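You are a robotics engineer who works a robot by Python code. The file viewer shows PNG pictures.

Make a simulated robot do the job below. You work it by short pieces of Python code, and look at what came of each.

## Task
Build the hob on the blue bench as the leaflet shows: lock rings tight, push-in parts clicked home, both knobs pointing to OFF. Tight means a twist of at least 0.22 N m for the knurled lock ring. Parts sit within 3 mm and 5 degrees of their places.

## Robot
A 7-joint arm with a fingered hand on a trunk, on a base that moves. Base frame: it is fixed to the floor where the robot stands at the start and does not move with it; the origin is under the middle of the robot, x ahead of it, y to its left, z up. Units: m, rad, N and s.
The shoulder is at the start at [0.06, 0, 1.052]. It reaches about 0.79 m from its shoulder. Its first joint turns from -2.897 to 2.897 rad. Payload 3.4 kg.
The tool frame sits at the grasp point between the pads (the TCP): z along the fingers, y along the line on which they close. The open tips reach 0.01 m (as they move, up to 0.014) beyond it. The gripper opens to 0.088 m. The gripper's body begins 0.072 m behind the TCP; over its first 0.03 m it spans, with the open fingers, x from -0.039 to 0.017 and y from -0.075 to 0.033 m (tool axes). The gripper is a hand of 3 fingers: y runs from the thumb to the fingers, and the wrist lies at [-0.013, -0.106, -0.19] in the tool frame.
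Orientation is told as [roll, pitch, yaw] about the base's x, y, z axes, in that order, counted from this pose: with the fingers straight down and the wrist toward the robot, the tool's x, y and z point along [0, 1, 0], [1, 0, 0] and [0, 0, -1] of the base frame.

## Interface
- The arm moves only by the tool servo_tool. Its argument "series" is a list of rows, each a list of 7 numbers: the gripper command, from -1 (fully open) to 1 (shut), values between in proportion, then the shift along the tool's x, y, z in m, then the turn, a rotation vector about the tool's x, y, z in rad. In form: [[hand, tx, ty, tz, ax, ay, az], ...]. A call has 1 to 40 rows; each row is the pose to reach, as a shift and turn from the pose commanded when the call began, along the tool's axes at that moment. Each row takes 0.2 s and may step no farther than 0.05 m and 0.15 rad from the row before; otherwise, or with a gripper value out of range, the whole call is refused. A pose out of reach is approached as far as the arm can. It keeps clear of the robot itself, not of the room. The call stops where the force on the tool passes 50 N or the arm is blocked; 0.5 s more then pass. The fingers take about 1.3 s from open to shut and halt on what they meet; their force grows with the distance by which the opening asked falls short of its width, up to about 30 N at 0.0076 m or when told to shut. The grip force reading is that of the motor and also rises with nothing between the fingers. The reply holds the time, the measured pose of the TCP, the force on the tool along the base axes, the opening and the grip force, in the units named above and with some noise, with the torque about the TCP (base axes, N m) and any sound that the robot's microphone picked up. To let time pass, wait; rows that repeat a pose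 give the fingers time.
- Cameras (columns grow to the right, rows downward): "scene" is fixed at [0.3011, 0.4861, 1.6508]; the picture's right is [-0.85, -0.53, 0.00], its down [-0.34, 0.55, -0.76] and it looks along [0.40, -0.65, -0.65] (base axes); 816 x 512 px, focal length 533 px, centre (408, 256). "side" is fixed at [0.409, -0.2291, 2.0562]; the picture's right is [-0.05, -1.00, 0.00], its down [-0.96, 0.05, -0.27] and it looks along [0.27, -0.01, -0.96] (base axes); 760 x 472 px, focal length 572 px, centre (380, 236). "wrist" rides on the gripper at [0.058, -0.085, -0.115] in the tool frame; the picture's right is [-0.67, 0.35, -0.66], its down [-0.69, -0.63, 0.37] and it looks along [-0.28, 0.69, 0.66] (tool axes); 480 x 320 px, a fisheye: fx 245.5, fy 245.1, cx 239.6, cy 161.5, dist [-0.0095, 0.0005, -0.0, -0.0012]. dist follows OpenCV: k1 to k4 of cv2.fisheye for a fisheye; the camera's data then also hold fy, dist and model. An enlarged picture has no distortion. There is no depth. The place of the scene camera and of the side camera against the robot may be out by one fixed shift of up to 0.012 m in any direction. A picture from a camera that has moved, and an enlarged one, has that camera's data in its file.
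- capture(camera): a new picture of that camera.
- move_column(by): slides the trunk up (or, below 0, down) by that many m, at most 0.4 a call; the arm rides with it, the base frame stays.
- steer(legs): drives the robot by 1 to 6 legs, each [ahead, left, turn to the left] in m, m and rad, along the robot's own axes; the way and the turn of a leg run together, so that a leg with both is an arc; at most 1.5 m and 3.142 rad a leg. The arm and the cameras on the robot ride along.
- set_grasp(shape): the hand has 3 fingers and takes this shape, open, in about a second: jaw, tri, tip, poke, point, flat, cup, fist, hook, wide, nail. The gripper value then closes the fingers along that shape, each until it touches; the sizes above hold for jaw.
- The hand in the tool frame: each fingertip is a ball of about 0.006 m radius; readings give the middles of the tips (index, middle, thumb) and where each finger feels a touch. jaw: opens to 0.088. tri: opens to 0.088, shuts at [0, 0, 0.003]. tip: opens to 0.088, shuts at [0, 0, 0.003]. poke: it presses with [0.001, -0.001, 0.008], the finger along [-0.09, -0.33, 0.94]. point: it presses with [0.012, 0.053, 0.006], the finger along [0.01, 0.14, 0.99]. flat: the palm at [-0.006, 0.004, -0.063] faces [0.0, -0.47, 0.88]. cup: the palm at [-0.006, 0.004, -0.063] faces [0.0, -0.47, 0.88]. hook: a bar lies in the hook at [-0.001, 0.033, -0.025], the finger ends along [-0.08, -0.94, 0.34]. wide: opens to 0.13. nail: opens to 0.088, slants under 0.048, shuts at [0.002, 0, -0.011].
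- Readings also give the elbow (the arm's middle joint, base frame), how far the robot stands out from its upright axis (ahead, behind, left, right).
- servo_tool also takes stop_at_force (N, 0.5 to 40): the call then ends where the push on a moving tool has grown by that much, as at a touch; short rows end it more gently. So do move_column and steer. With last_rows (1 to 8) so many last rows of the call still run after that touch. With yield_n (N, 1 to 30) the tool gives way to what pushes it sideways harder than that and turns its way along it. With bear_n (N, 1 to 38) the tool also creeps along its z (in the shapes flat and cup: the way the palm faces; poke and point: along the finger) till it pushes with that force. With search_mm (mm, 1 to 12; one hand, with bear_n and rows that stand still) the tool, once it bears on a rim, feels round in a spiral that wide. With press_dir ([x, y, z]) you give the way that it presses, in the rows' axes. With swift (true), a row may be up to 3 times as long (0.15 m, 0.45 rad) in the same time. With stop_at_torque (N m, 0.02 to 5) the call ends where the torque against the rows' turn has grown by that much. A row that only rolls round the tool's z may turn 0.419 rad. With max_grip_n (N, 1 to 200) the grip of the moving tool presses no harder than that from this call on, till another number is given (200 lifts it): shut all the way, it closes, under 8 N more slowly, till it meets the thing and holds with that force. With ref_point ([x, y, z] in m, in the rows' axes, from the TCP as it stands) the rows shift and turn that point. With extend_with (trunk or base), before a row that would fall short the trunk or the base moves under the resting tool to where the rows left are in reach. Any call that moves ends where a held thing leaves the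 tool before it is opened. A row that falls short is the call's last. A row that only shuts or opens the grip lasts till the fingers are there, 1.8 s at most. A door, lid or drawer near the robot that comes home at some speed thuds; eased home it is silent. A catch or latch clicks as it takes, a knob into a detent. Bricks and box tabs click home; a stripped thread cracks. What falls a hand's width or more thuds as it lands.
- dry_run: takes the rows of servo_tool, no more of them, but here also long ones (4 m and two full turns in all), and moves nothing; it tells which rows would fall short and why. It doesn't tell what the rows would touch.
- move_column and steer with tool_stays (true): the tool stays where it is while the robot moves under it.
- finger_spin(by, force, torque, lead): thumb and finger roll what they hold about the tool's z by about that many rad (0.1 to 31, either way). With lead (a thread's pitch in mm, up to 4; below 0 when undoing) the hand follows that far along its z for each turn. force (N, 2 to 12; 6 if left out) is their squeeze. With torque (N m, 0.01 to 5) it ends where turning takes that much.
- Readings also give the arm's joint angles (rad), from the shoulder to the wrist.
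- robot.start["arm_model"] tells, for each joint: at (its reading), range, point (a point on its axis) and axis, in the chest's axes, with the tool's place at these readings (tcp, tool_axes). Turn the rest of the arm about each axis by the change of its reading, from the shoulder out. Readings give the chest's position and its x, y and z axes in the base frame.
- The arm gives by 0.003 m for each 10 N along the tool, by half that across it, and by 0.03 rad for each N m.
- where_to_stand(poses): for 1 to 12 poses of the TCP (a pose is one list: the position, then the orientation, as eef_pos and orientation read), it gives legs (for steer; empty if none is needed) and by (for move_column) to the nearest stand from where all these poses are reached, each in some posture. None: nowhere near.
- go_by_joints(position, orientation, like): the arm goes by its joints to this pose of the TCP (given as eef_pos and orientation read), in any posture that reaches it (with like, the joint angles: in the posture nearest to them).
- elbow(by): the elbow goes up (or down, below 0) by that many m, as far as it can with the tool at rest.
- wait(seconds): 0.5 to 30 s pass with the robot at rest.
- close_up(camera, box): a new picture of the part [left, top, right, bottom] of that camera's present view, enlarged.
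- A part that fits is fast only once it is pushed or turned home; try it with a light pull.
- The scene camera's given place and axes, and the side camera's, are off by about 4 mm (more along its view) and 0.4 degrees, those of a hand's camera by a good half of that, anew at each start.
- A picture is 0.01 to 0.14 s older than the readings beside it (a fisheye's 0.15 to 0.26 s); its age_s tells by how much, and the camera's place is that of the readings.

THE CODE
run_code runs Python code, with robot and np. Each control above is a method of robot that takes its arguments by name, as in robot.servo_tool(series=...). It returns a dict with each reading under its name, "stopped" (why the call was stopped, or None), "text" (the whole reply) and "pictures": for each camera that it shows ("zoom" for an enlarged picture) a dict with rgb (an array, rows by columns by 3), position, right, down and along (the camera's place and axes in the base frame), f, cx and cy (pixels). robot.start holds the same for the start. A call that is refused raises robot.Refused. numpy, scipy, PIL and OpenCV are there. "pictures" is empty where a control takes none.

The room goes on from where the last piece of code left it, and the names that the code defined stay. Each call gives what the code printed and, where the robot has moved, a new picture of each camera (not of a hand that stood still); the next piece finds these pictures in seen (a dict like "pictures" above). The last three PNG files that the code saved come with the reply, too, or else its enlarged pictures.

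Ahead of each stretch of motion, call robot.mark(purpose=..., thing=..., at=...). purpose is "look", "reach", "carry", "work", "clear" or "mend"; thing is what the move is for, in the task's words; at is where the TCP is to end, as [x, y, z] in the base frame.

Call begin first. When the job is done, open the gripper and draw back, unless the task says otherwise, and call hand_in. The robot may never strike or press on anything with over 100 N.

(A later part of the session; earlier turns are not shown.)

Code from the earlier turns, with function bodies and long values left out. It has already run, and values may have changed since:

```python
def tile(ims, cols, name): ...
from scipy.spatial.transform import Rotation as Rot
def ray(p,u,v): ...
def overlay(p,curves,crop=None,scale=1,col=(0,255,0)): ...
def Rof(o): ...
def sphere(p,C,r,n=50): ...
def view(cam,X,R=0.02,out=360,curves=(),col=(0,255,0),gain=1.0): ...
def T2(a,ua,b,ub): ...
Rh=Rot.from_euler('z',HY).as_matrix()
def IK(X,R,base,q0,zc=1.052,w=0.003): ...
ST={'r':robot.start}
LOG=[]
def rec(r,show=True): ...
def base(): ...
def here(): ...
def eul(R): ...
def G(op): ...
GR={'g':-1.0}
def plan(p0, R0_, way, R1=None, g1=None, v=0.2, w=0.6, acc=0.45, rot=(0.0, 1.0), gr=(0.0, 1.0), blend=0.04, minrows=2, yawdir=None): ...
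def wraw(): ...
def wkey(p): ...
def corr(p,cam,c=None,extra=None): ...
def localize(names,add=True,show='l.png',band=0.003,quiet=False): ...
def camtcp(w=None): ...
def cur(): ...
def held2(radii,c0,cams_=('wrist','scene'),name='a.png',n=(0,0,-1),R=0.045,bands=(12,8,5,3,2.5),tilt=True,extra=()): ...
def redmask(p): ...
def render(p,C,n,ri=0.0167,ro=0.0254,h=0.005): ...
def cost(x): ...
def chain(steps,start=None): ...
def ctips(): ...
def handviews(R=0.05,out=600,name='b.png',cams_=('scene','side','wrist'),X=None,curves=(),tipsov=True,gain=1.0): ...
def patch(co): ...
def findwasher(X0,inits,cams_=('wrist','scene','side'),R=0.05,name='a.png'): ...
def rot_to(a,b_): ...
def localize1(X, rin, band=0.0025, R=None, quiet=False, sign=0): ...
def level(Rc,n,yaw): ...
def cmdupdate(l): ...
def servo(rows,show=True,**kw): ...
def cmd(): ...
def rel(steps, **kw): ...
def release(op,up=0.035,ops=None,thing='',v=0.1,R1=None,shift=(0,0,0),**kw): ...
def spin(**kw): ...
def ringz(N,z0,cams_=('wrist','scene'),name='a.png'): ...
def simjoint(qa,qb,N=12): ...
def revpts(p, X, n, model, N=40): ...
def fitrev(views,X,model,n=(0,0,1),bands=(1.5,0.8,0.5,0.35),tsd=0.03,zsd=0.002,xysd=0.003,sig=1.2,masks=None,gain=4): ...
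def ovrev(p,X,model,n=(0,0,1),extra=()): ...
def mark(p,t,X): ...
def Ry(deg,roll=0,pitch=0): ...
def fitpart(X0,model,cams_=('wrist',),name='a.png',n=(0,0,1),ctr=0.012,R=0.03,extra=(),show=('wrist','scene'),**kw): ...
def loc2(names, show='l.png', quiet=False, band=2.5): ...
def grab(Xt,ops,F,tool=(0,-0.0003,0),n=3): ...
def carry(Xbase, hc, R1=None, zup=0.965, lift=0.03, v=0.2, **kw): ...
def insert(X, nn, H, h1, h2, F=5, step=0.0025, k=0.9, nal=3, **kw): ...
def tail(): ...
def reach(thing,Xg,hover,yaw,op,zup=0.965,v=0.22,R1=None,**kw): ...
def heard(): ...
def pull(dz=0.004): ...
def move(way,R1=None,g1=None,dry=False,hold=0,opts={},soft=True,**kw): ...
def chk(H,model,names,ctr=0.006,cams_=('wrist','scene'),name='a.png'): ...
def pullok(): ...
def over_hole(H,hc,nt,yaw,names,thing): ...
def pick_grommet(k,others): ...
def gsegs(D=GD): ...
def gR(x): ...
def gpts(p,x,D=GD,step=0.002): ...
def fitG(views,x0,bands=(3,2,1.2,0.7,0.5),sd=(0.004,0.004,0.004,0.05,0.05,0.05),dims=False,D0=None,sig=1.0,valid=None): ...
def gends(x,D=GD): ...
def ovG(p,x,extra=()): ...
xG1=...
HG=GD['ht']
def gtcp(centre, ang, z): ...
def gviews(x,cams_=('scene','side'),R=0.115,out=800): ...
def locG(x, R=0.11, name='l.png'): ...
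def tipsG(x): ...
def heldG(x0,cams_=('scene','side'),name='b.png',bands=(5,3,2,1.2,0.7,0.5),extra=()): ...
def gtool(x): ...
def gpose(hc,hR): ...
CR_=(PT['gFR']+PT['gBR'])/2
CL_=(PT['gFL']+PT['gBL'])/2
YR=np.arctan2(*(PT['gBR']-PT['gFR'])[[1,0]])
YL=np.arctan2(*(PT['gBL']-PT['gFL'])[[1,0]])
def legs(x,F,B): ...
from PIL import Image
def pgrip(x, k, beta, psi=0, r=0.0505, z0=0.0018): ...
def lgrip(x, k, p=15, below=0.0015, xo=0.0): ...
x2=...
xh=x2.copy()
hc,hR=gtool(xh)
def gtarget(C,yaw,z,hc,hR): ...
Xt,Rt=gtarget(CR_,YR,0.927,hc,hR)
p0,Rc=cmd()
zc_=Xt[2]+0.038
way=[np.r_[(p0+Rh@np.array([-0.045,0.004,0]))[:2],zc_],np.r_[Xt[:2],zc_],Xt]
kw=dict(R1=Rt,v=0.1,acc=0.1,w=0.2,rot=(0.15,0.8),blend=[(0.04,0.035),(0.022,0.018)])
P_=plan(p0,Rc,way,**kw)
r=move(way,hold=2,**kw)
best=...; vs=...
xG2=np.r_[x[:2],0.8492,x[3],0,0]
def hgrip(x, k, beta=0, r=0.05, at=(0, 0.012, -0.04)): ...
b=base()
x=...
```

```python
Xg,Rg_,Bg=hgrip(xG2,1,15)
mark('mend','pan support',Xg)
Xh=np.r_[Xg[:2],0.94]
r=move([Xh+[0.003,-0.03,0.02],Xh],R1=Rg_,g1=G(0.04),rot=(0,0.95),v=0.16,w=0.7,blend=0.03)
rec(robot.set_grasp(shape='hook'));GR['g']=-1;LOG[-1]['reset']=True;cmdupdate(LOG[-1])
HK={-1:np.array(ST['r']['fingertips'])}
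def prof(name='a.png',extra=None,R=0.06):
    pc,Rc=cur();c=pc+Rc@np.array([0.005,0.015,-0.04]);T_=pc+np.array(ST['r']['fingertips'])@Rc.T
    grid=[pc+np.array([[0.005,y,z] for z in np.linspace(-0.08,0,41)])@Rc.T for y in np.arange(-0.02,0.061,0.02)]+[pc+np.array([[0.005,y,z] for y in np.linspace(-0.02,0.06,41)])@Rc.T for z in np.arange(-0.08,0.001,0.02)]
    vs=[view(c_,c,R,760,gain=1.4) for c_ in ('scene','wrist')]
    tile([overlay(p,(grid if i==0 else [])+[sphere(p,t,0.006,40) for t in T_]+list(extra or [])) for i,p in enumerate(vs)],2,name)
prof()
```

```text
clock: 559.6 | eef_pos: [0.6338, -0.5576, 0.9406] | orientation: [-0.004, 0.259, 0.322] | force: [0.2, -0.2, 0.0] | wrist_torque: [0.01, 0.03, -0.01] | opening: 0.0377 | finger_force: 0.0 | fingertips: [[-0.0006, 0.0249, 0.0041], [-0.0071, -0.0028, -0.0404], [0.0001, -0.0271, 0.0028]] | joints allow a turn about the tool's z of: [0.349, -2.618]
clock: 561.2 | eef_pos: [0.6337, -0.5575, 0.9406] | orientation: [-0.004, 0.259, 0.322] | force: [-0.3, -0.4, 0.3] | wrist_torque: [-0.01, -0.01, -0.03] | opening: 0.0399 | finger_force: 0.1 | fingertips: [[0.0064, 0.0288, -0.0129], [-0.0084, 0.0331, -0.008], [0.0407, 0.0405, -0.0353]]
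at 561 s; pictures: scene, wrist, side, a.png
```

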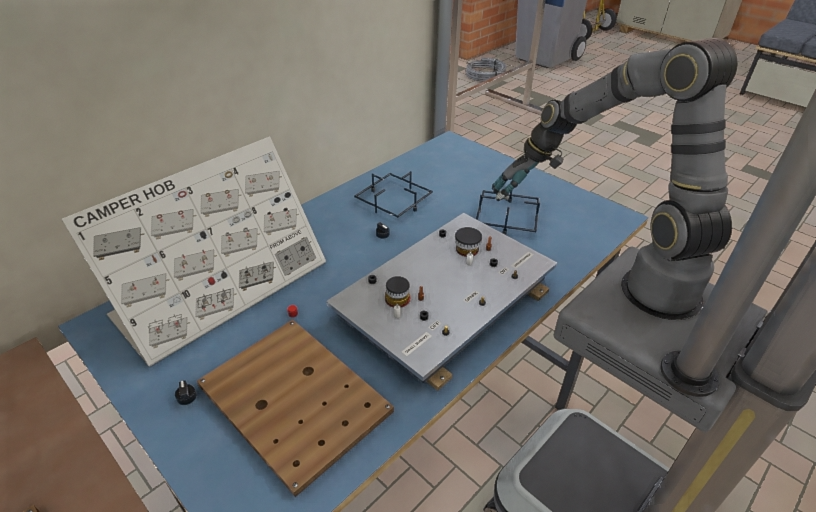

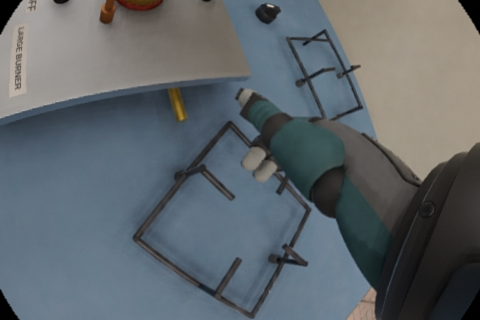

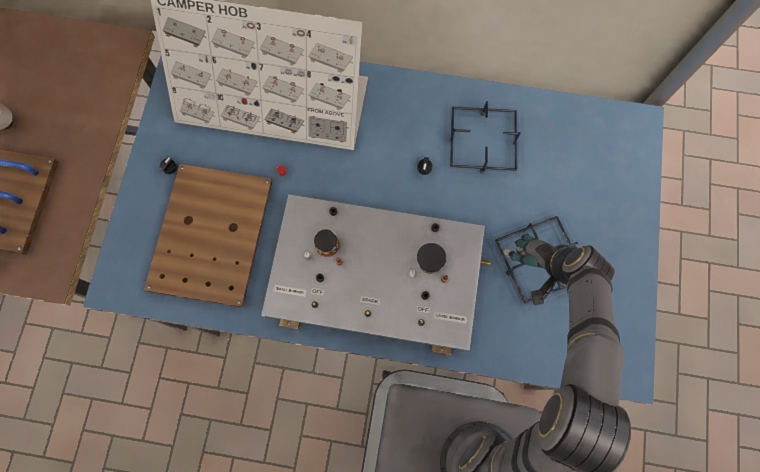

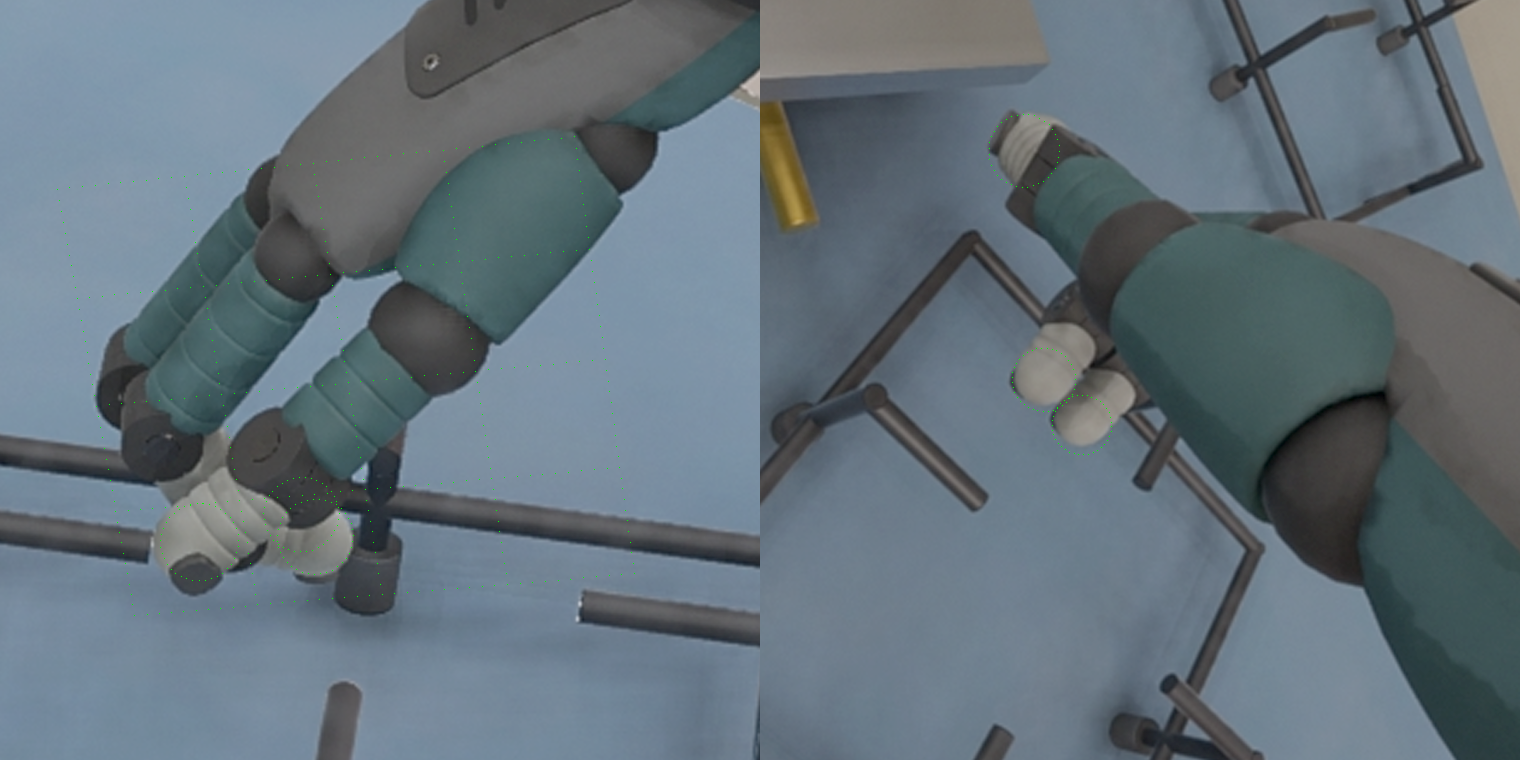

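```python
mark('look','hook grip for the pan support',here()[0])
ims=[]
def snap2():
    pc,Rc=cur();c=pc+Rc@np.array([0.005,0.02,-0.04]);T_=pc+np.array(ST['r']['fingertips'])@Rc.T
    return [view(c_,c,0.05,700,gain=1.4) for c_ in ('scene','wrist')]
HV={}
HV[-1]=(snap2(),cur())
for g in (0.0,1.0):
    r=rel([([0,0,0],g),([0,0,0],g)],max_grip_n=12);HK[g]=np.array(r['fingertips']);HV[g]=(snap2(),cur())
    pc,Rc=cur();T_=pc+HK[g]@Rc.T
    grid=[pc+np.array([[0.005,y,z] for z in np.linspace(-0.08,0,41)])@Rc.T for y in np.arange(-0.02,0.061,0.02)]+[pc+np.array([[0.005,y,z] for y in np.linspace(-0.02,0.06,41)])@Rc.T for z in np.arange(-0.08,0.001,0.02)]
    ims+=[overlay(p,(grid if i==0 else [])+[sphere(p,t,0.006,40) for t in T_]) for i,p in enumerate(HV[g][0])]
tile(ims,2,'a.png')
```

```text
clock: 562.5 | eef_pos: [0.6337, -0.5575, 0.9406] | orientation: [-0.004, 0.259, 0.322] | force: [0.5, 0.1, -0.2] | mean force: [0.13, -0.01, 0.05] | wrist_torque: [-0.02, -0.02, 0.05] | opening: 0.0196 | finger_force: 0.1 | fingertips: [[0.0057, 0.0086, -0.0281], [-0.0086, 0.0104, -0.0236], [0.0388, 0.0421, -0.0356]] | joints allow a turn about the tool's z of: [0.349, -2.618]
clock: 564.4 | eef_pos: [0.6337, -0.5575, 0.9406] | orientation: [-0.004, 0.259, 0.322] | force: [0.3, 0.2, 0.6] | mean force: [0.01, 0.07, 0.08] | wrist_torque: [0.02, 0.05, 0.01] | opening: 0.0001 | finger_force: 11.6 | fingertips: [[0.0062, 0.0027, -0.0469], [-0.0101, 0.0024, -0.0439], [0.036, 0.0428, -0.0356]] | joints allow a turn about the tool's z of: [0.349, -2.618]
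at 564 s; pictures: scene, wrist, side, a.png
```

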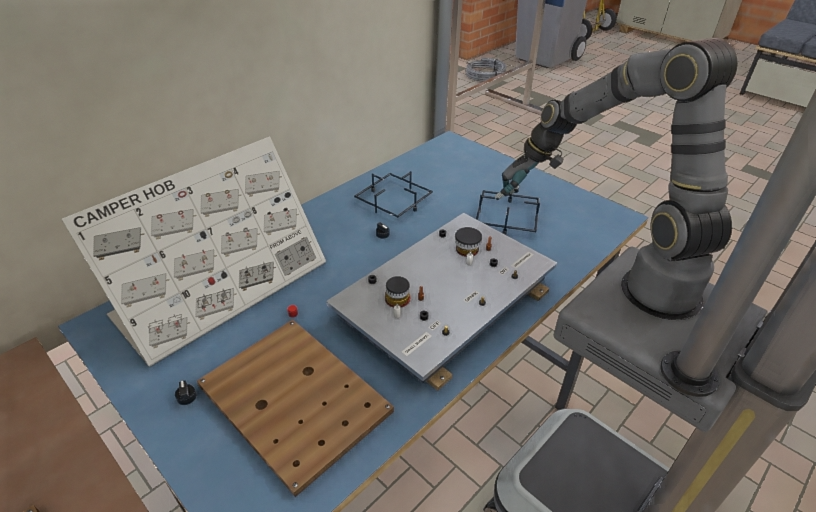

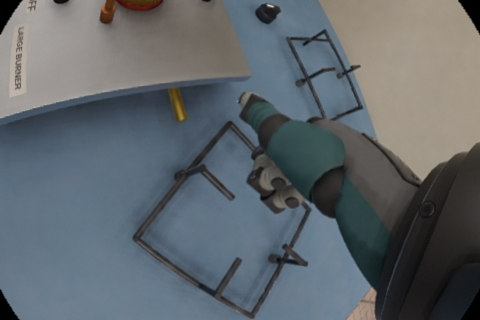

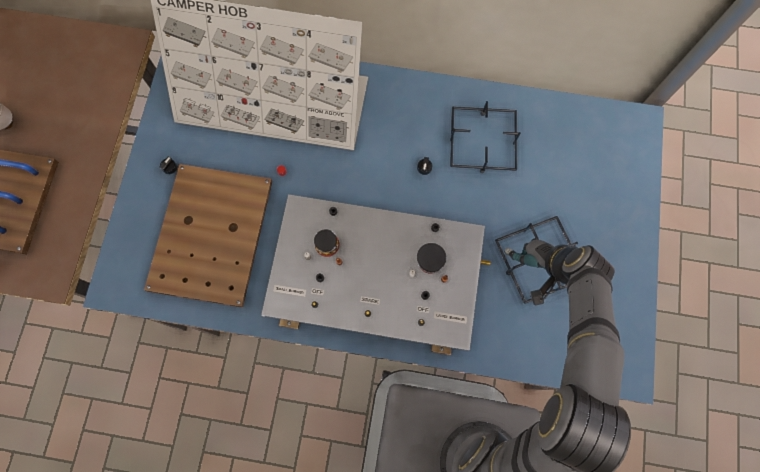

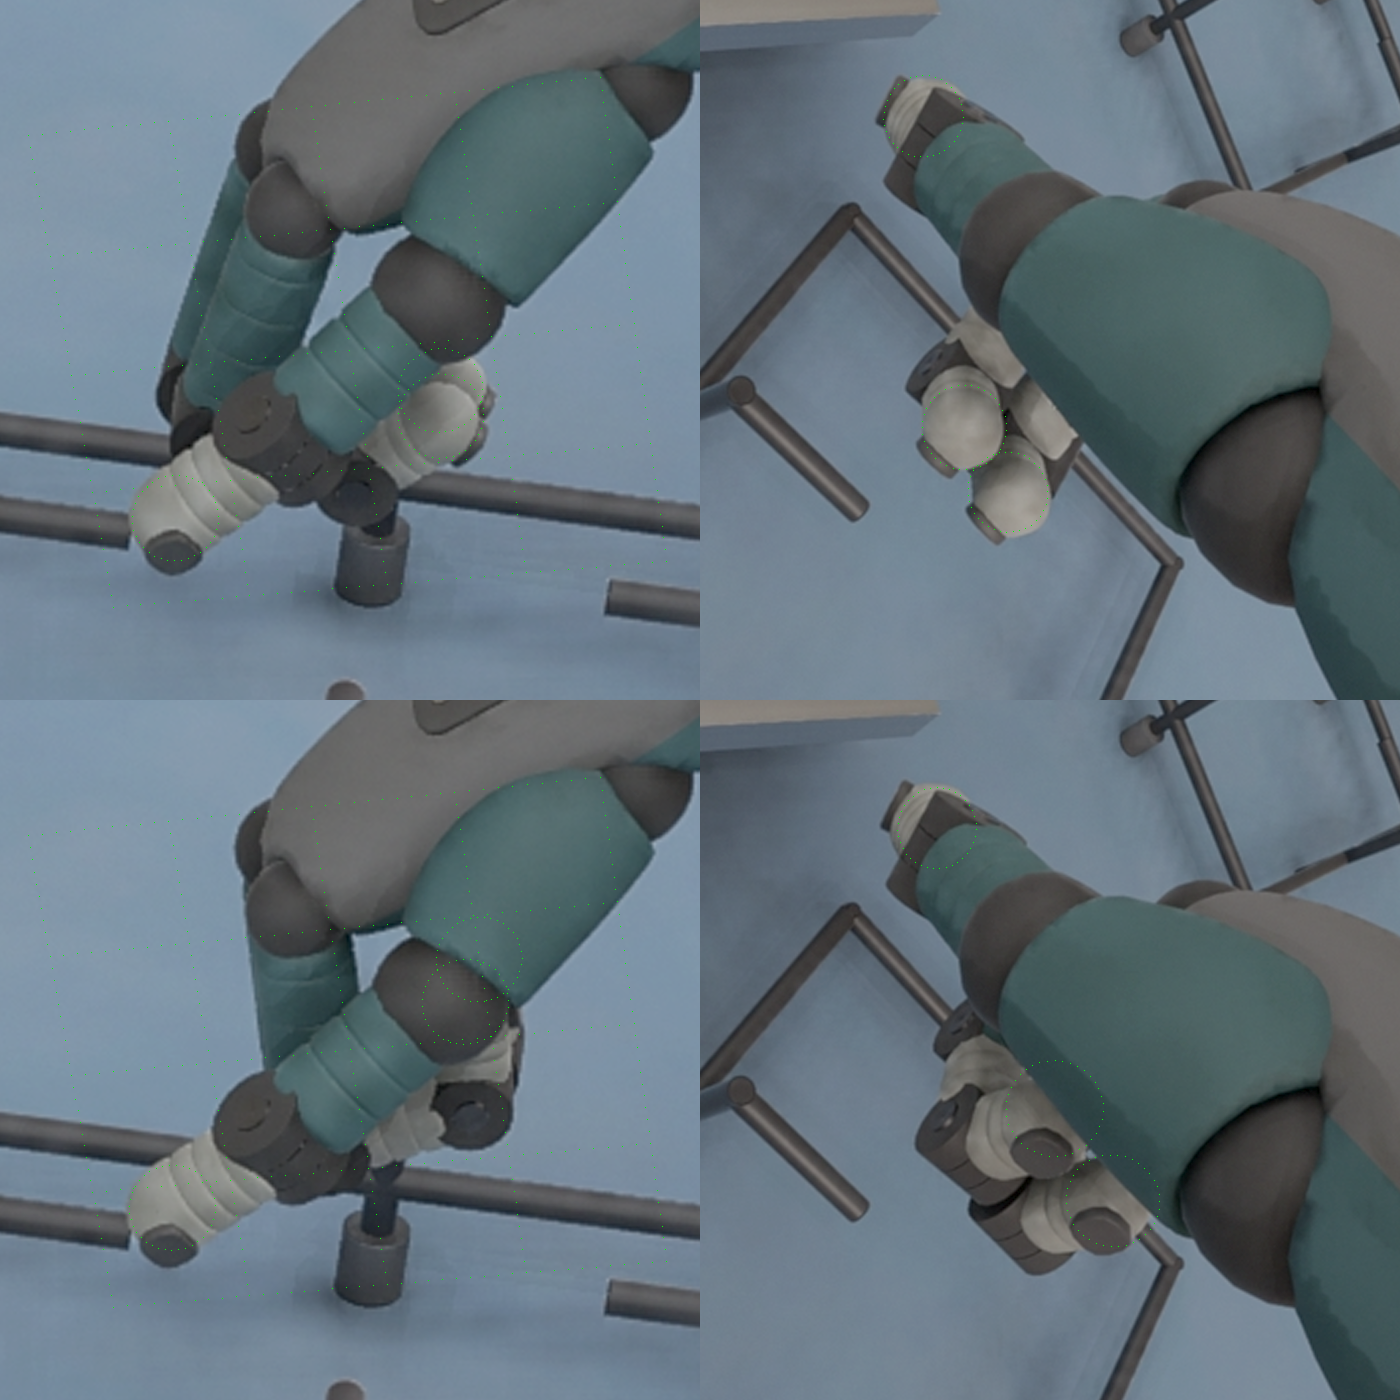

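```python
def onx(g,ci,uv,xp):
    vs,(pc,Rc)=HV[g];o,d=ray(vs[ci],*uv)[:2] if len(ray(vs[ci],*uv))==2 else (vs[ci]['position'],ray(vs[ci],*uv))
    o=Rc.T@(np.array(o)-pc);d=Rc.T@np.array(d);return np.round((o+d*(xp-o[0])/d[0])*1e3,1)
for xp in (0.012,0.0135):
    print('xp',xp)
    print('shut DIP scene',onx(1.0,0,(468,412),xp),'wrist',onx(1.0,1,(265,408),xp),'PIP wrist',onx(1.0,1,(262,324),xp))
    print('half DIP scene',onx(0.0,0,(350,497),xp),'wrist',onx(0.0,1,(233,360),xp))
print('MCP idx',onx(1.0,0,(290,205),0.005),onx(1.0,0,(290,205),0.007),'MCP mid',onx(1.0,0,(275,145),-0.009))
print('thumb MCP',onx(1.0,0,(440,300),0.025),onx(1.0,0,(440,300),0.02))
pc,Rc=cur();c=pc+Rc@np.array([0.005,0.015,-0.045])
vs=[view(c_,c,0.04,760,gain=1.6) for c_ in ('scene','side')]+[view('wrist',c,0.03,760,gain=1.6)]
tile([p['rgb'] for p in vs]+[HV[-1][0][0]['rgb']],2,'a.png')
```

```text
xp 0.012
shut DIP scene [ 12.    3.7 -32.3] wrist [ 12.    2.  -36.7] PIP wrist [ 12.   27.5 -25.5]
half DIP scene [ 12.   22.1 -19.8] wrist [ 12.   20.5 -22.2]
xp 0.0135
shut DIP scene [ 13.5   3.5 -33.2] wrist [ 13.5  -0.8 -39.2] PIP wrist [ 13.5  23.8 -28.4]
half DIP scene [ 13.5  21.8 -20.7] wrist [ 13.5  17.1 -25.1]
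MCP idx [  5.   25.1 -64.6] [  7.   24.8 -65.8] MCP mid [ -9.   28.3 -66.5]
thumb MCP [ 25.    3.2 -58.8] [ 20.    4.  -55.8]
at 564 s; pictures: a.png
```

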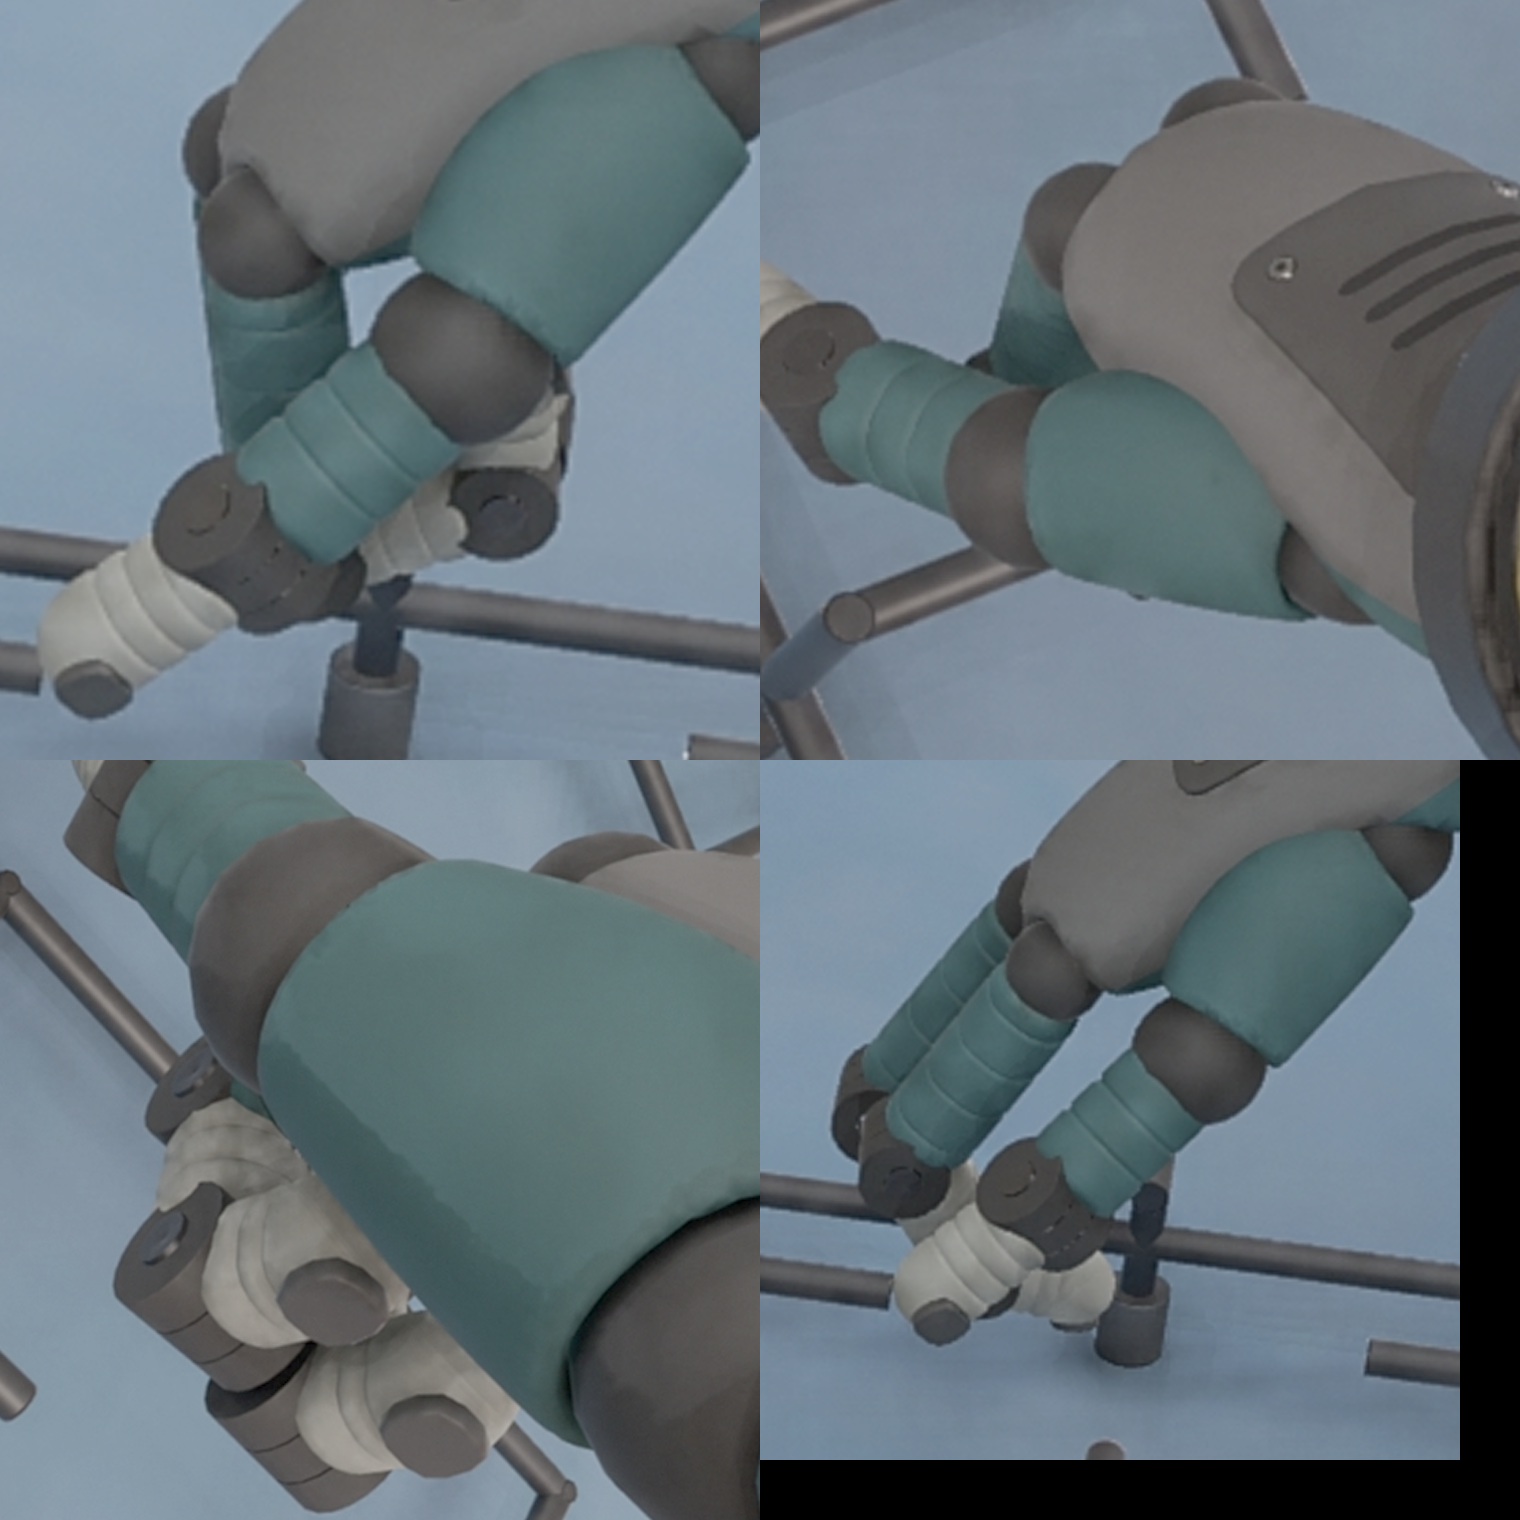

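```python
Rw=gR(xG2)@Rof([np.radians(12),0,0]);print('tool axes',np.round(Rw,3))
Xh=np.r_[xG2[:2],0.935]+gR(xG2)@np.array([0,-0.02,0])
mark('mend','pan support',np.r_[xG2[:2],0.856])
r=move([Xh],R1=Rw,g1=-1,v=0.1,w=0.5)
rec(robot.set_grasp(shape='wide'));GR['g']=-1;LOG[-1]['reset']=True;cmdupdate(LOG[-1])
rec(robot.wait(seconds=0.6))
pc,Rc=cur();c=pc+Rc@np.array([0,0,-0.04]);T_=pc+np.array(ST['r']['fingertips'])@Rc.T
WV=([view(c_,c,0.095,1100,gain=1.4) for c_ in ('scene','side')],(pc,Rc))
grid=[pc+np.array([[0.0,y,z] for z in np.linspace(-0.09,0,46)])@Rc.T for y in np.arange(-0.08,0.081,0.02)]+[pc+np.array([[0.0,y,z] for y in np.linspace(-0.08,0.08,81)])@Rc.T for z in np.arange(-0.08,0.001,0.02)]
Image.fromarray(overlay(WV[0][0],grid+[sphere(WV[0][0],t,0.006,40) for t in T_])).save('a.png')
Image.fromarray(overlay(WV[0][1],[sphere(WV[0][1],t,0.006,40) for t in T_])).save('b.png')
```

```text
tool axes [[-0.308  0.949 -0.065]
 [ 0.928  0.315  0.197]
 [ 0.208  0.    -0.978]]
clock: 566.2 | eef_pos: [0.6777, -0.6189, 0.934] | orientation: [0.209, 0.005, 0.323] | force: [-0.4, 0.3, -0.5] | wrist_torque: [0.0, -0.01, 0.02] | opening: 0.0399 | finger_force: 0.1 | fingertips: [[0.0063, 0.0272, -0.0141], [-0.0097, 0.0301, -0.0081], [0.0409, 0.04, -0.0342]] | joints allow a turn about the tool's z of: [3.316, -1.571]
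clock: 567.1 | eef_pos: [0.6777, -0.6189, 0.9338] | orientation: [0.209, 0.005, 0.323] | force: [-0.4, 0.2, -0.7] | wrist_torque: [-0.01, -0.02, 0.01] | opening: 0.108 | finger_force: 0.1 | fingertips: [[0.0045, 0.0701, -0.0128], [-0.0092, 0.0684, -0.0099], [0.0057, -0.0656, -0.007]]
clock: 567.9 | eef_pos: [0.6777, -0.6189, 0.9338] | orientation: [0.209, 0.005, 0.323] | force: [0.9, -0.2, 0.2] | mean force: [-0.15, -0.11, -0.33] | wrist_torque: [0.02, -0.02, 0.02] | opening: 0.1297 | finger_force: 0.1 | fingertips: [[0.0047, 0.0704, -0.0121], [-0.009, 0.0706, -0.011], [-0.0004, -0.0715, -0.013]]
at 568 s; pictures: scene, wrist, side, a.png, b.png
```

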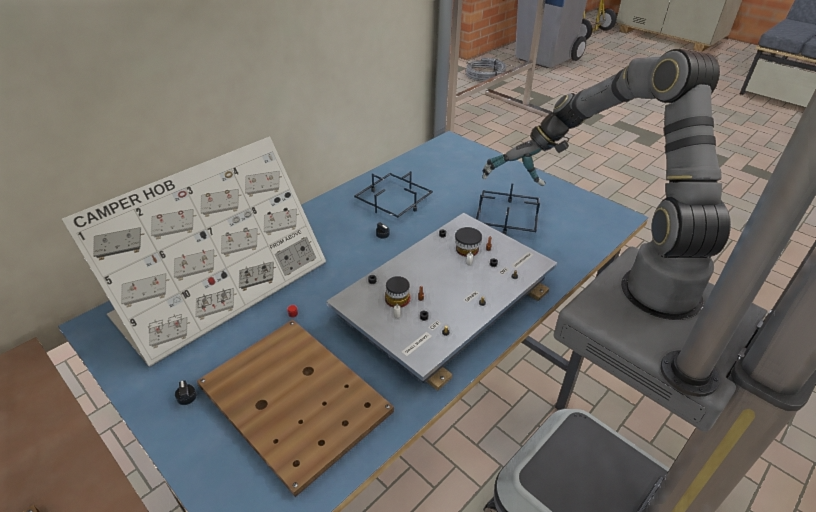

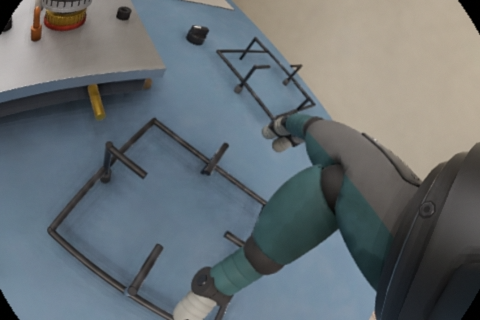

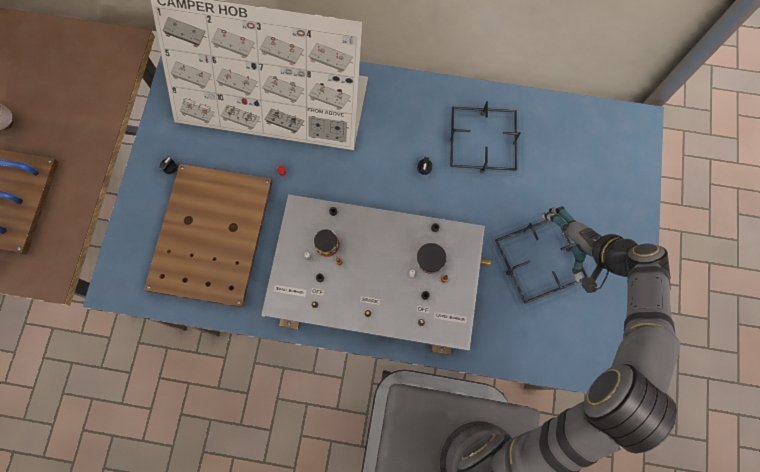

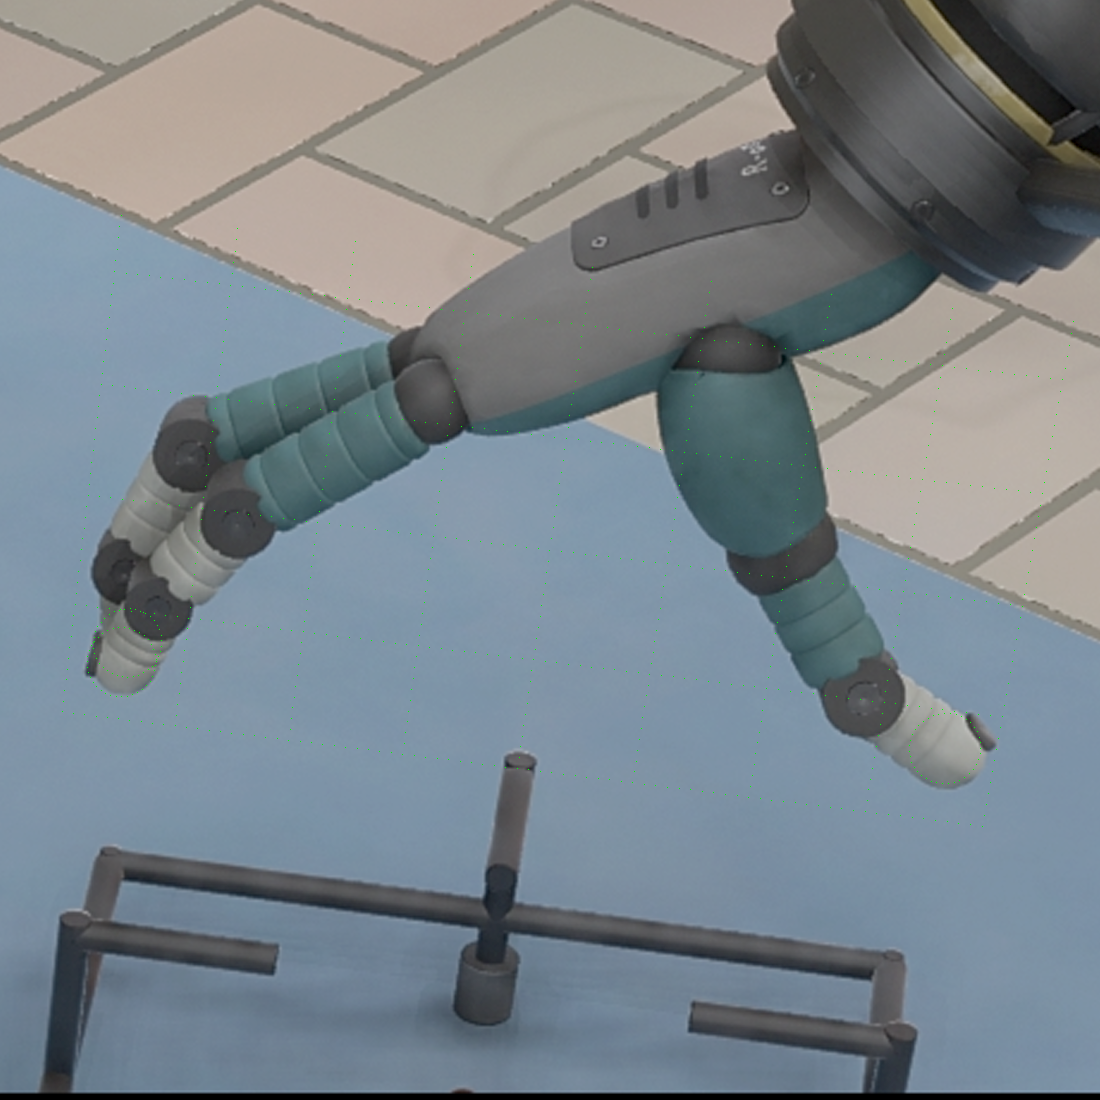

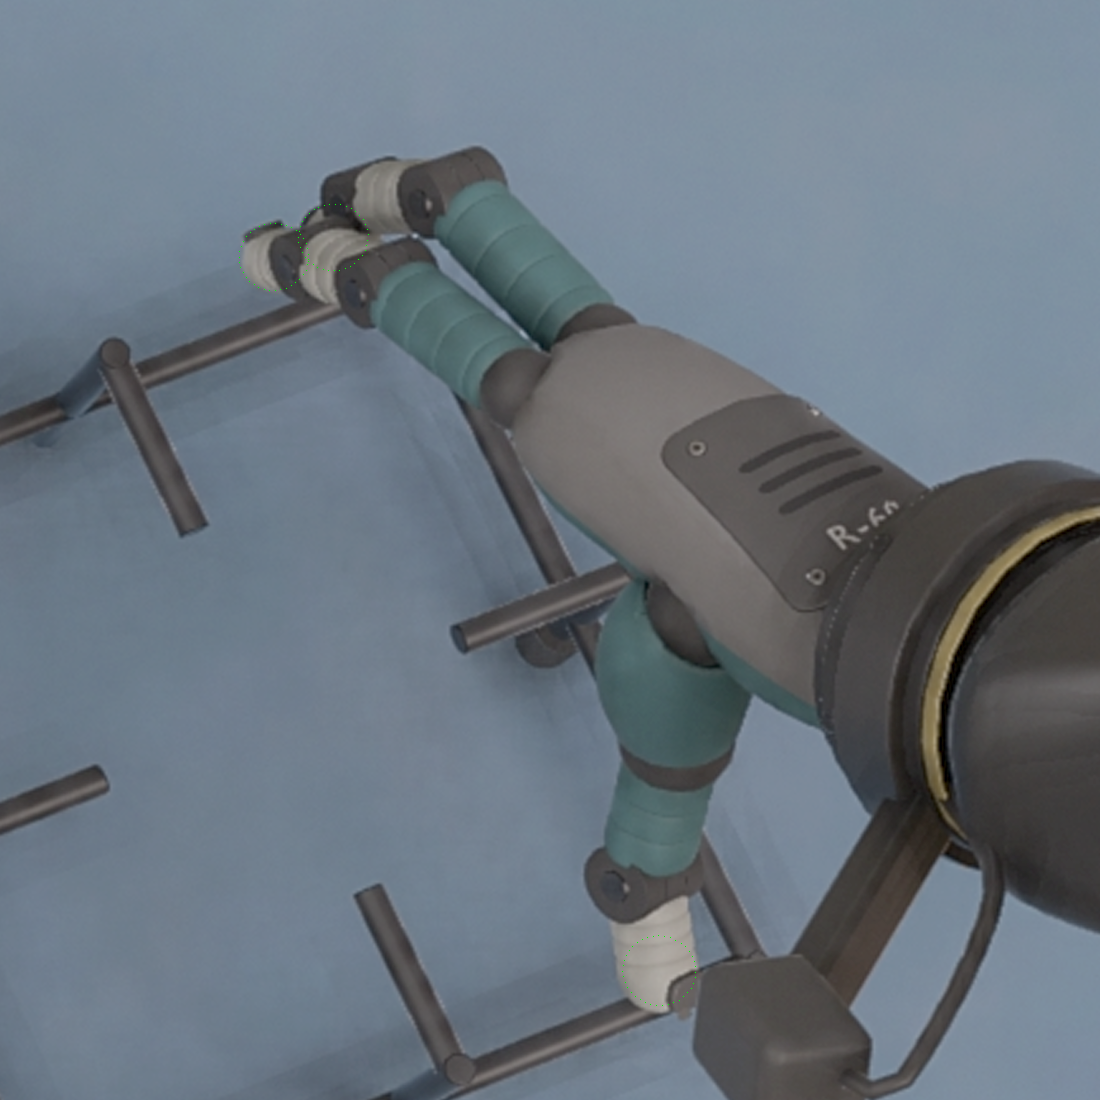

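```python
vs,(pc,Rc)=WV
def tt(a,b):
    X,e=T2(vs[0],a,vs[1],b);return np.round(Rc.T@(X-pc)*1e3,1),np.round(e,4)
for n,a,b in [('iMCP',(432,402),(517,390)),('iPIPf',(238,523),(354,296)),('iDIPf',(160,608),(287,268)),('itip',(125,665),(275,256)),('mMCP',(425,360),(597,340)),('mPIPf',(187,457),(422,205)),('mDIPf',(120,572),(338,207)),('tIPf',(865,700),(615,887)),('tMCP',(782,553),(677,750)),('tCMC',(728,362),(695,615)),('ttip',(946,750),(655,972)),('tnail',(980,732),(690,995)),('inail',(93,655),(263,232))]:
    print(n,*tt(a,b))
T_=pc+np.array(ST['r']['fingertips'])@Rc.T
ims=[]
for t in (T_[0],T_[2]):
    for c_ in ('scene','side','wrist'):
        try:
            p=view(c_,t-0.008*Rc[:,2],0.024,520,gain=1.4);ims.append(overlay(p,[sphere(p,t_,0.006,60) for t_ in T_]))
        except Exception as e: print(c_,e);ims.append(np.zeros((520,520,3),np.uint8))
tile(ims,3,'a.png')
```

```text
iMCP [ 10.5  23.4 -66.9] 0.18
iPIPf [ 14.5  52.8 -42.9] 0.08
iDIPf [ 12.4  64.7 -25.5] 0.22
itip [  4.1  70.2 -11.6] 0.42
mMCP [ -6.8  26.3 -68.9] 0.51
mPIPf [ -2.7  63.6 -47.9] 0.39
mDIPf [ -2.5  72.7 -25.9] 0.34
tIPf [  6.4 -56.4 -22.3] 0.16
tMCP [ -2.5 -39.5 -43.4] 0.59
tCMC [  7.7 -24.4 -78.8] 0.36
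ttip [  0.6 -71.6 -13.1] 0.09
tnail [ -1.6 -77.2 -16.2] 0.31
inail [  4.9  75.4 -12.8] 0.14
at 568 s; pictures: a.png
```

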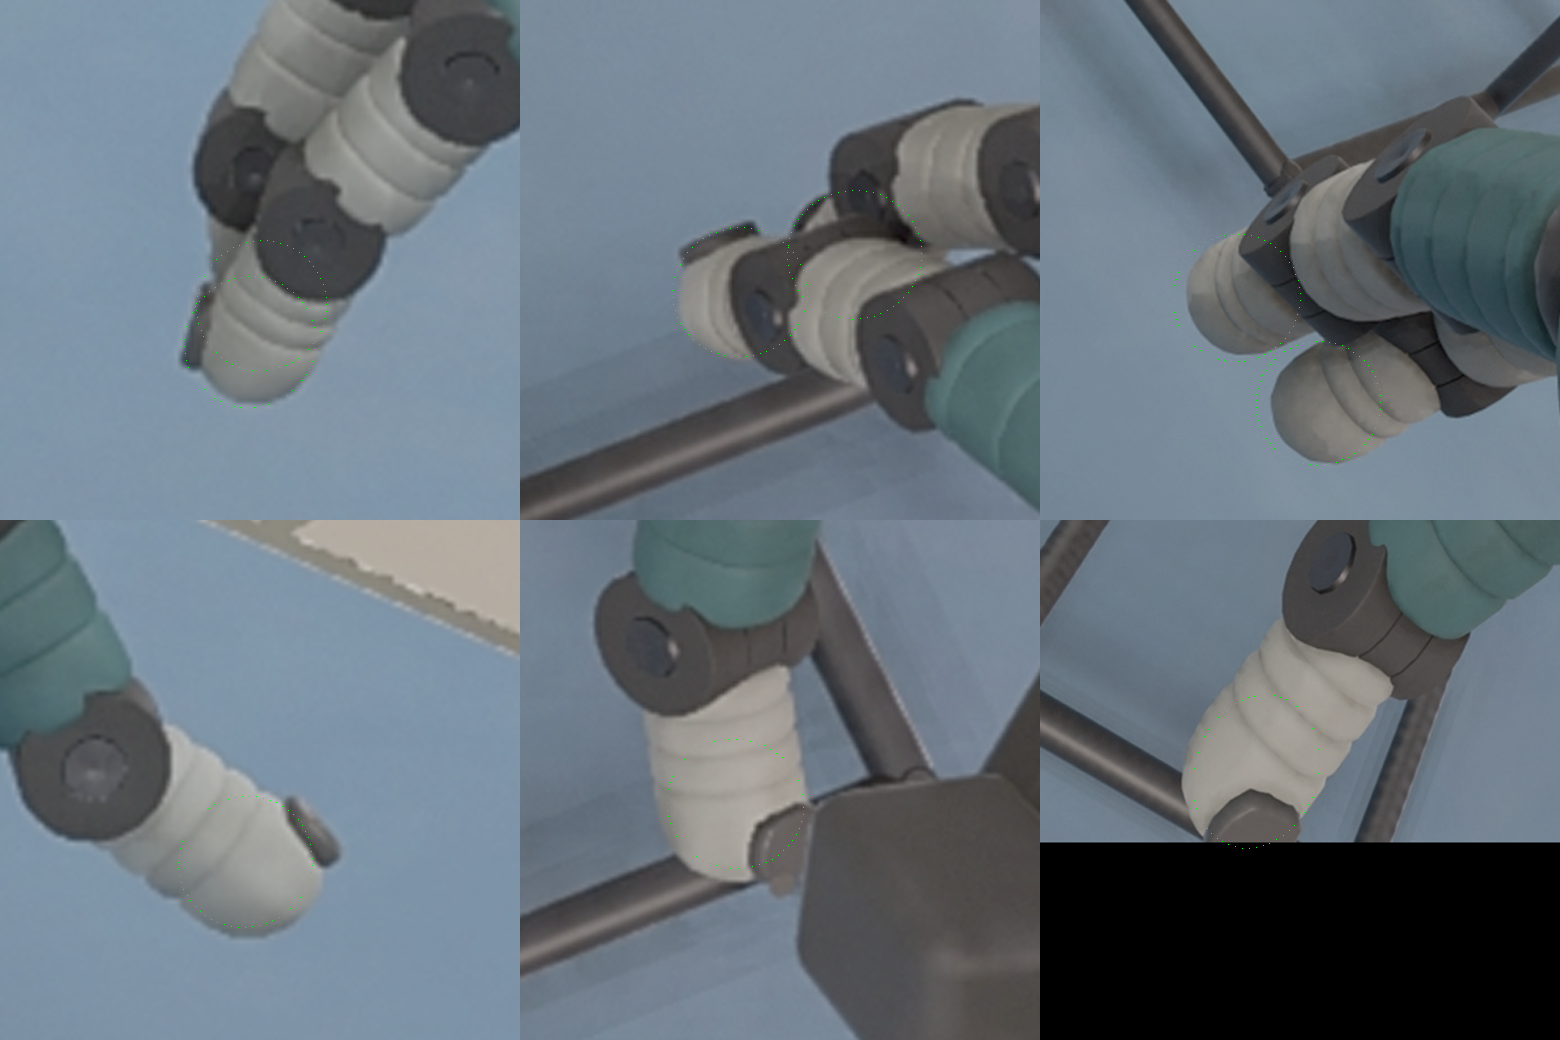

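```python
b=base()
for du,zc in ((0,1.09),(0,0.97),(0,0.92),(-0.035,0.97),(-0.035,1.09)):
    bb=np.r_[b[:2]+Rh[:2,0]*du,b[2]];q=np.array([0.0,0.0,-0.1,2.1,0.3,0.6,-0.9]);print(du,zc)
    for x,k,p in ((xG2,0,8),(xG2+[0,0,0.12,0,0,0],0,10),(np.r_[CR_[:2],0.969,YR,0,0],0,10),(np.r_[CR_[:2],0.9096,YR,0,0],0,10),(xG1,-1,8),(np.r_[CL_[:2],0.969,YL,0,0],1,10),(np.r_[CL_[:2],0.9096,YL,0,0],1,10)):
        X,R=lgrip(x,k,p);q,e1,e2=IK(X,R,bb,q,zc=zc);print('   ',np.round(X,3),np.round(q,2).tolist(),round(e1*1e3,1),round(e2,3))
print(ST['r']['joint angles'])
```

```text
0 1.09
    [ 0.619 -0.617  0.899] [0.53, 0.4, -0.1, 2.17, 1.38, 0.76, -2.32] 0.0 0.0
    [ 0.619 -0.617  1.019] [0.52, 0.09, -0.13, 2.12, 1.07, 0.89, -1.88] 0.0 0.0
    [ 0.614 -0.346  1.018] [0.74, -0.98, 1.14, 2.54, 1.16, 0.51, -0.35] 0.0 0.0
    [ 0.614 -0.346  0.959] [0.79, -0.62, 1.38, 2.57, 0.95, 0.1, -0.16] 4.7 0.024
    [ 0.903 -0.5    0.9  ] [-0.09, 0.9, -0.02, 1.3, 0.24, 0.17, -0.25] 0.0 0.0
    [ 0.703 -0.201  1.018] [0.36, 0.62, 1.02, 1.72, 0.32, 0.68, -1.33] 0.0 0.0
    [ 0.703 -0.201  0.959] [0.33, 0.75, 0.97, 1.76, 0.29, 0.55, -1.42] 0.0 0.0
0 0.97
    [ 0.619 -0.617  0.899] [0.34, 0.09, -0.29, 2.11, 1.03, 0.89, -1.83] 0.0 0.0
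    [ 0.619 -0.617  1.019] [0.35, -0.07, -0.28, 1.89, 0.83, 1.1, -1.48] 0.0 0.0
    [ 0.614 -0.346  1.018] [0.76, -1.01, 0.83, 2.26, 0.82, 0.86, -0.2] 0.0 0.0
    [ 0.614 -0.346  0.959] [0.72, -1.0, 0.95, 2.42, 0.93, 0.68, -0.23] 0.0 0.0
    [ 0.903 -0.5    0.9  ] [0.51, 0.95, 1.05, 1.23, 1.92, -0.67, -2.55] 0.0 0.0
    [ 0.703 -0.201  1.018] [0.31, 1.6, 2.26, 1.75, 1.57, -1.43, -3.0] 28.5 0.273
    [ 0.703 -0.201  0.959] [0.45, 1.6, 2.06, 1.88, 1.57, -1.23, -3.0] 26.4 0.273
0 0.92
    [ 0.619 -0.617  0.899] [0.27, 0.01, -0.36, 2.03, 0.91, 0.97, -1.65] 0.0 0.0
    [ 0.619 -0.617  1.019] [0.28, -0.08, -0.34, 1.74, 0.77, 1.2, -1.35] 0.0 0.0
    [ 0.614 -0.346  1.018] [0.77, -0.94, 0.75, 2.1, 0.71, 0.97, -0.14] 0.0 0.0
    [ 0.614 -0.346  0.959] [0.71, -0.98, 0.84, 2.29, 0.78, 0.81, -0.16] 0.0 0.0
    [ 0.903 -0.5    0.9  ] [0.02, 0.66, 0.14, 1.13, -0.1, 0.57, 0.02] 0.0 0.0
    [ 0.703 -0.201  1.018] [0.18, 0.37, 0.82, 1.32, 0.46, 1.14, -1.13] 0.0 0.0
    [ 0.703 -0.201  0.959] [0.23, 0.38, 0.83, 1.51, 0.51, 0.99, -1.26] 0.0 0.0
-0.035 0.97
    [ 0.619 -0.617  0.899] [0.39, 0.19, -0.19, 1.98, 1.04, 0.87, -1.77] 0.0 0.0
    [ 0.619 -0.617  1.019] [0.39, 0.04, -0.2, 1.77, 0.85, 1.08, -1.45] 0.0 0.0
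    [ 0.614 -0.346  1.018] [0.87, -0.89, 0.92, 2.17, 0.82, 0.79, -0.21] 0.0 0.0
    [ 0.614 -0.346  0.959] [0.84, -0.86, 1.04, 2.32, 0.91, 0.6, -0.25] 0.0 0.0
    [ 0.903 -0.5    0.9  ] [0.4, 1.13, 1.14, 0.93, 1.87, -0.78, -2.7] 0.0 0.0
    [ 0.703 -0.201  1.018] [0.35, 1.55, 2.19, 1.69, 1.57, -1.34, -3.0] 34.7 0.344
    [ 0.703 -0.201  0.959] [0.46, 1.53, 2.0, 1.81, 1.57, -1.14, -3.0] 31.6 0.338
-0.035 1.09
    [ 0.619 -0.617  0.899] [0.56, 0.48, -0.01, 2.05, 1.34, 0.71, -2.22] 0.0 0.0
    [ 0.619 -0.617  1.019] [0.53, 0.19, -0.05, 2.0, 1.07, 0.86, -1.82] 0.0 0.0
    [ 0.614 -0.346  1.018] [0.9, -0.85, 1.23, 2.43, 1.19, 0.44, -0.43] 0.0 0.0
    [ 0.614 -0.346  0.959] [1.05, -0.92, 1.49, 2.49, 1.72, 0.39, -0.81] 0.0 0.0
    [ 0.903 -0.5    0.9  ] [2.54, -1.44, 1.84, 1.02, 1.83, 0.75, -0.75] 0.0 0.0
    [ 0.703 -0.201  1.018] [1.95, -0.89, 1.94, 1.54, 1.66, 1.48, -1.84] 0.0 0.0
    [ 0.703 -0.201  0.959] [1.98, -0.98, 2.02, 1.59, 1.75, 1.43, -1.96] 0.0 0.0
[0.798, 0.579, 0.363, 1.73, 0.654, 0.796, -1.435]
at 568 s; pictures: none, as the robot has not moved
```

```python
Xg,Rg_=lgrip(xG2,0,p=8);mark('mend','pan support',Xg)
rec(robot.set_grasp(shape='tip'));GR['g']=-1
rec(robot.move_column(by=-0.14,tool_stays=True));LOG[-1]['reset']=True;cmdupdate(LOG[-1])
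mark('reach','pan support',Xg)
Xh=Xg+[0,0,0.014]
r=move([Xh+[0,0,0.018],Xh],R1=Rg_,g1=G(0.056),gr=(0,0.7),rot=(0,0.75),v=0.09,blend=0.018,hold=2)
x=heldG(xG2,name=None,bands=(2,1.2,0.7,0.5));xG2=np.r_[x[:2],0.8492,x[3],0,0]
locG(xG2,name=None)
pc,Rc=cur();print('tcp vs goal (tool axes)',np.round(Rc.T@(pc-Xh)*1e3,2),'arm reading',np.round(Rc.T@(here()[0]-Xh)*1e3,2),'rot',np.degrees(Rot.from_matrix(Rc@Rg_.T).as_rotvec()).round(2))
T_=ctips();tipsG(xG2)
vs=[view(c,Xg+[0,0,0.008],0.045,520,gain=1.3) for c in ('scene','side','wrist')]
tile([ovG(p,xG2,[sphere(p,t,0.006,40) for t in T_]) for p in vs],3,'a.png')
```

```text
clock: 568.8 | eef_pos: [0.6777, -0.6189, 0.9338] | orientation: [0.209, 0.005, 0.323] | force: [0.0, -0.3, -0.3] | wrist_torque: [0.0, 0.0, 0.0] | opening: 0.0763 | finger_force: 0.1 | fingertips: [[-0.0006, 0.0493, 0.0018], [-0.0066, -0.0017, -0.0364], [0.0007, -0.0501, 0.0021]]
clock: 571.6 | eef_pos: [0.6776, -0.6192, 0.9339] | orientation: [0.209, 0.005, 0.323] | force: [-0.4, -0.3, 0.3] | wrist_torque: [0.0, 0.05, -0.04] | opening: 0.0757 | finger_force: 0.0 | fingertips: [[-0.0006, 0.0493, 0.0018], [-0.0072, -0.0031, -0.0394], [0.0002, -0.0493, 0.0009]]
clock: 574.0 | eef_pos: [0.6187, -0.6153, 0.9144] | orientation: [0.004, -0.144, 0.322] | force: [0.1, 0.6, 0.2] | mean force: [0.24, 0.33, 0.17] | wrist_torque: [-0.03, 0.0, 0.01] | opening: 0.0577 | finger_force: 0.1 | fingertips: [[-0.0005, 0.0321, 0.0044], [-0.0072, -0.0031, -0.0394], [0.0012, -0.0339, 0.0038]] | joints allow a turn about the tool's z of: [3.84, -2.618]
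support [ 0.6717 -0.5992  0.849 ] yaw 18.36 tilt rotvec deg [-0.01 -0.06] q 0.84
support fit q 0.88 corr [-0.48  1.05  0.81  0.02 -2.43 -0.62]
tcp vs goal (tool axes) [-0.36  0.3  -1.27] arm reading [ 1.4   0.51 -0.86] rot [ 0.23 -0.02  0.09]
tips in the support frame (mm) [[-23.2, -0.8, 65.7], [-88.7, 0.9, 57.0]] bar height 52.5
at 574 s; pictures: scene, wrist, side, a.png
```

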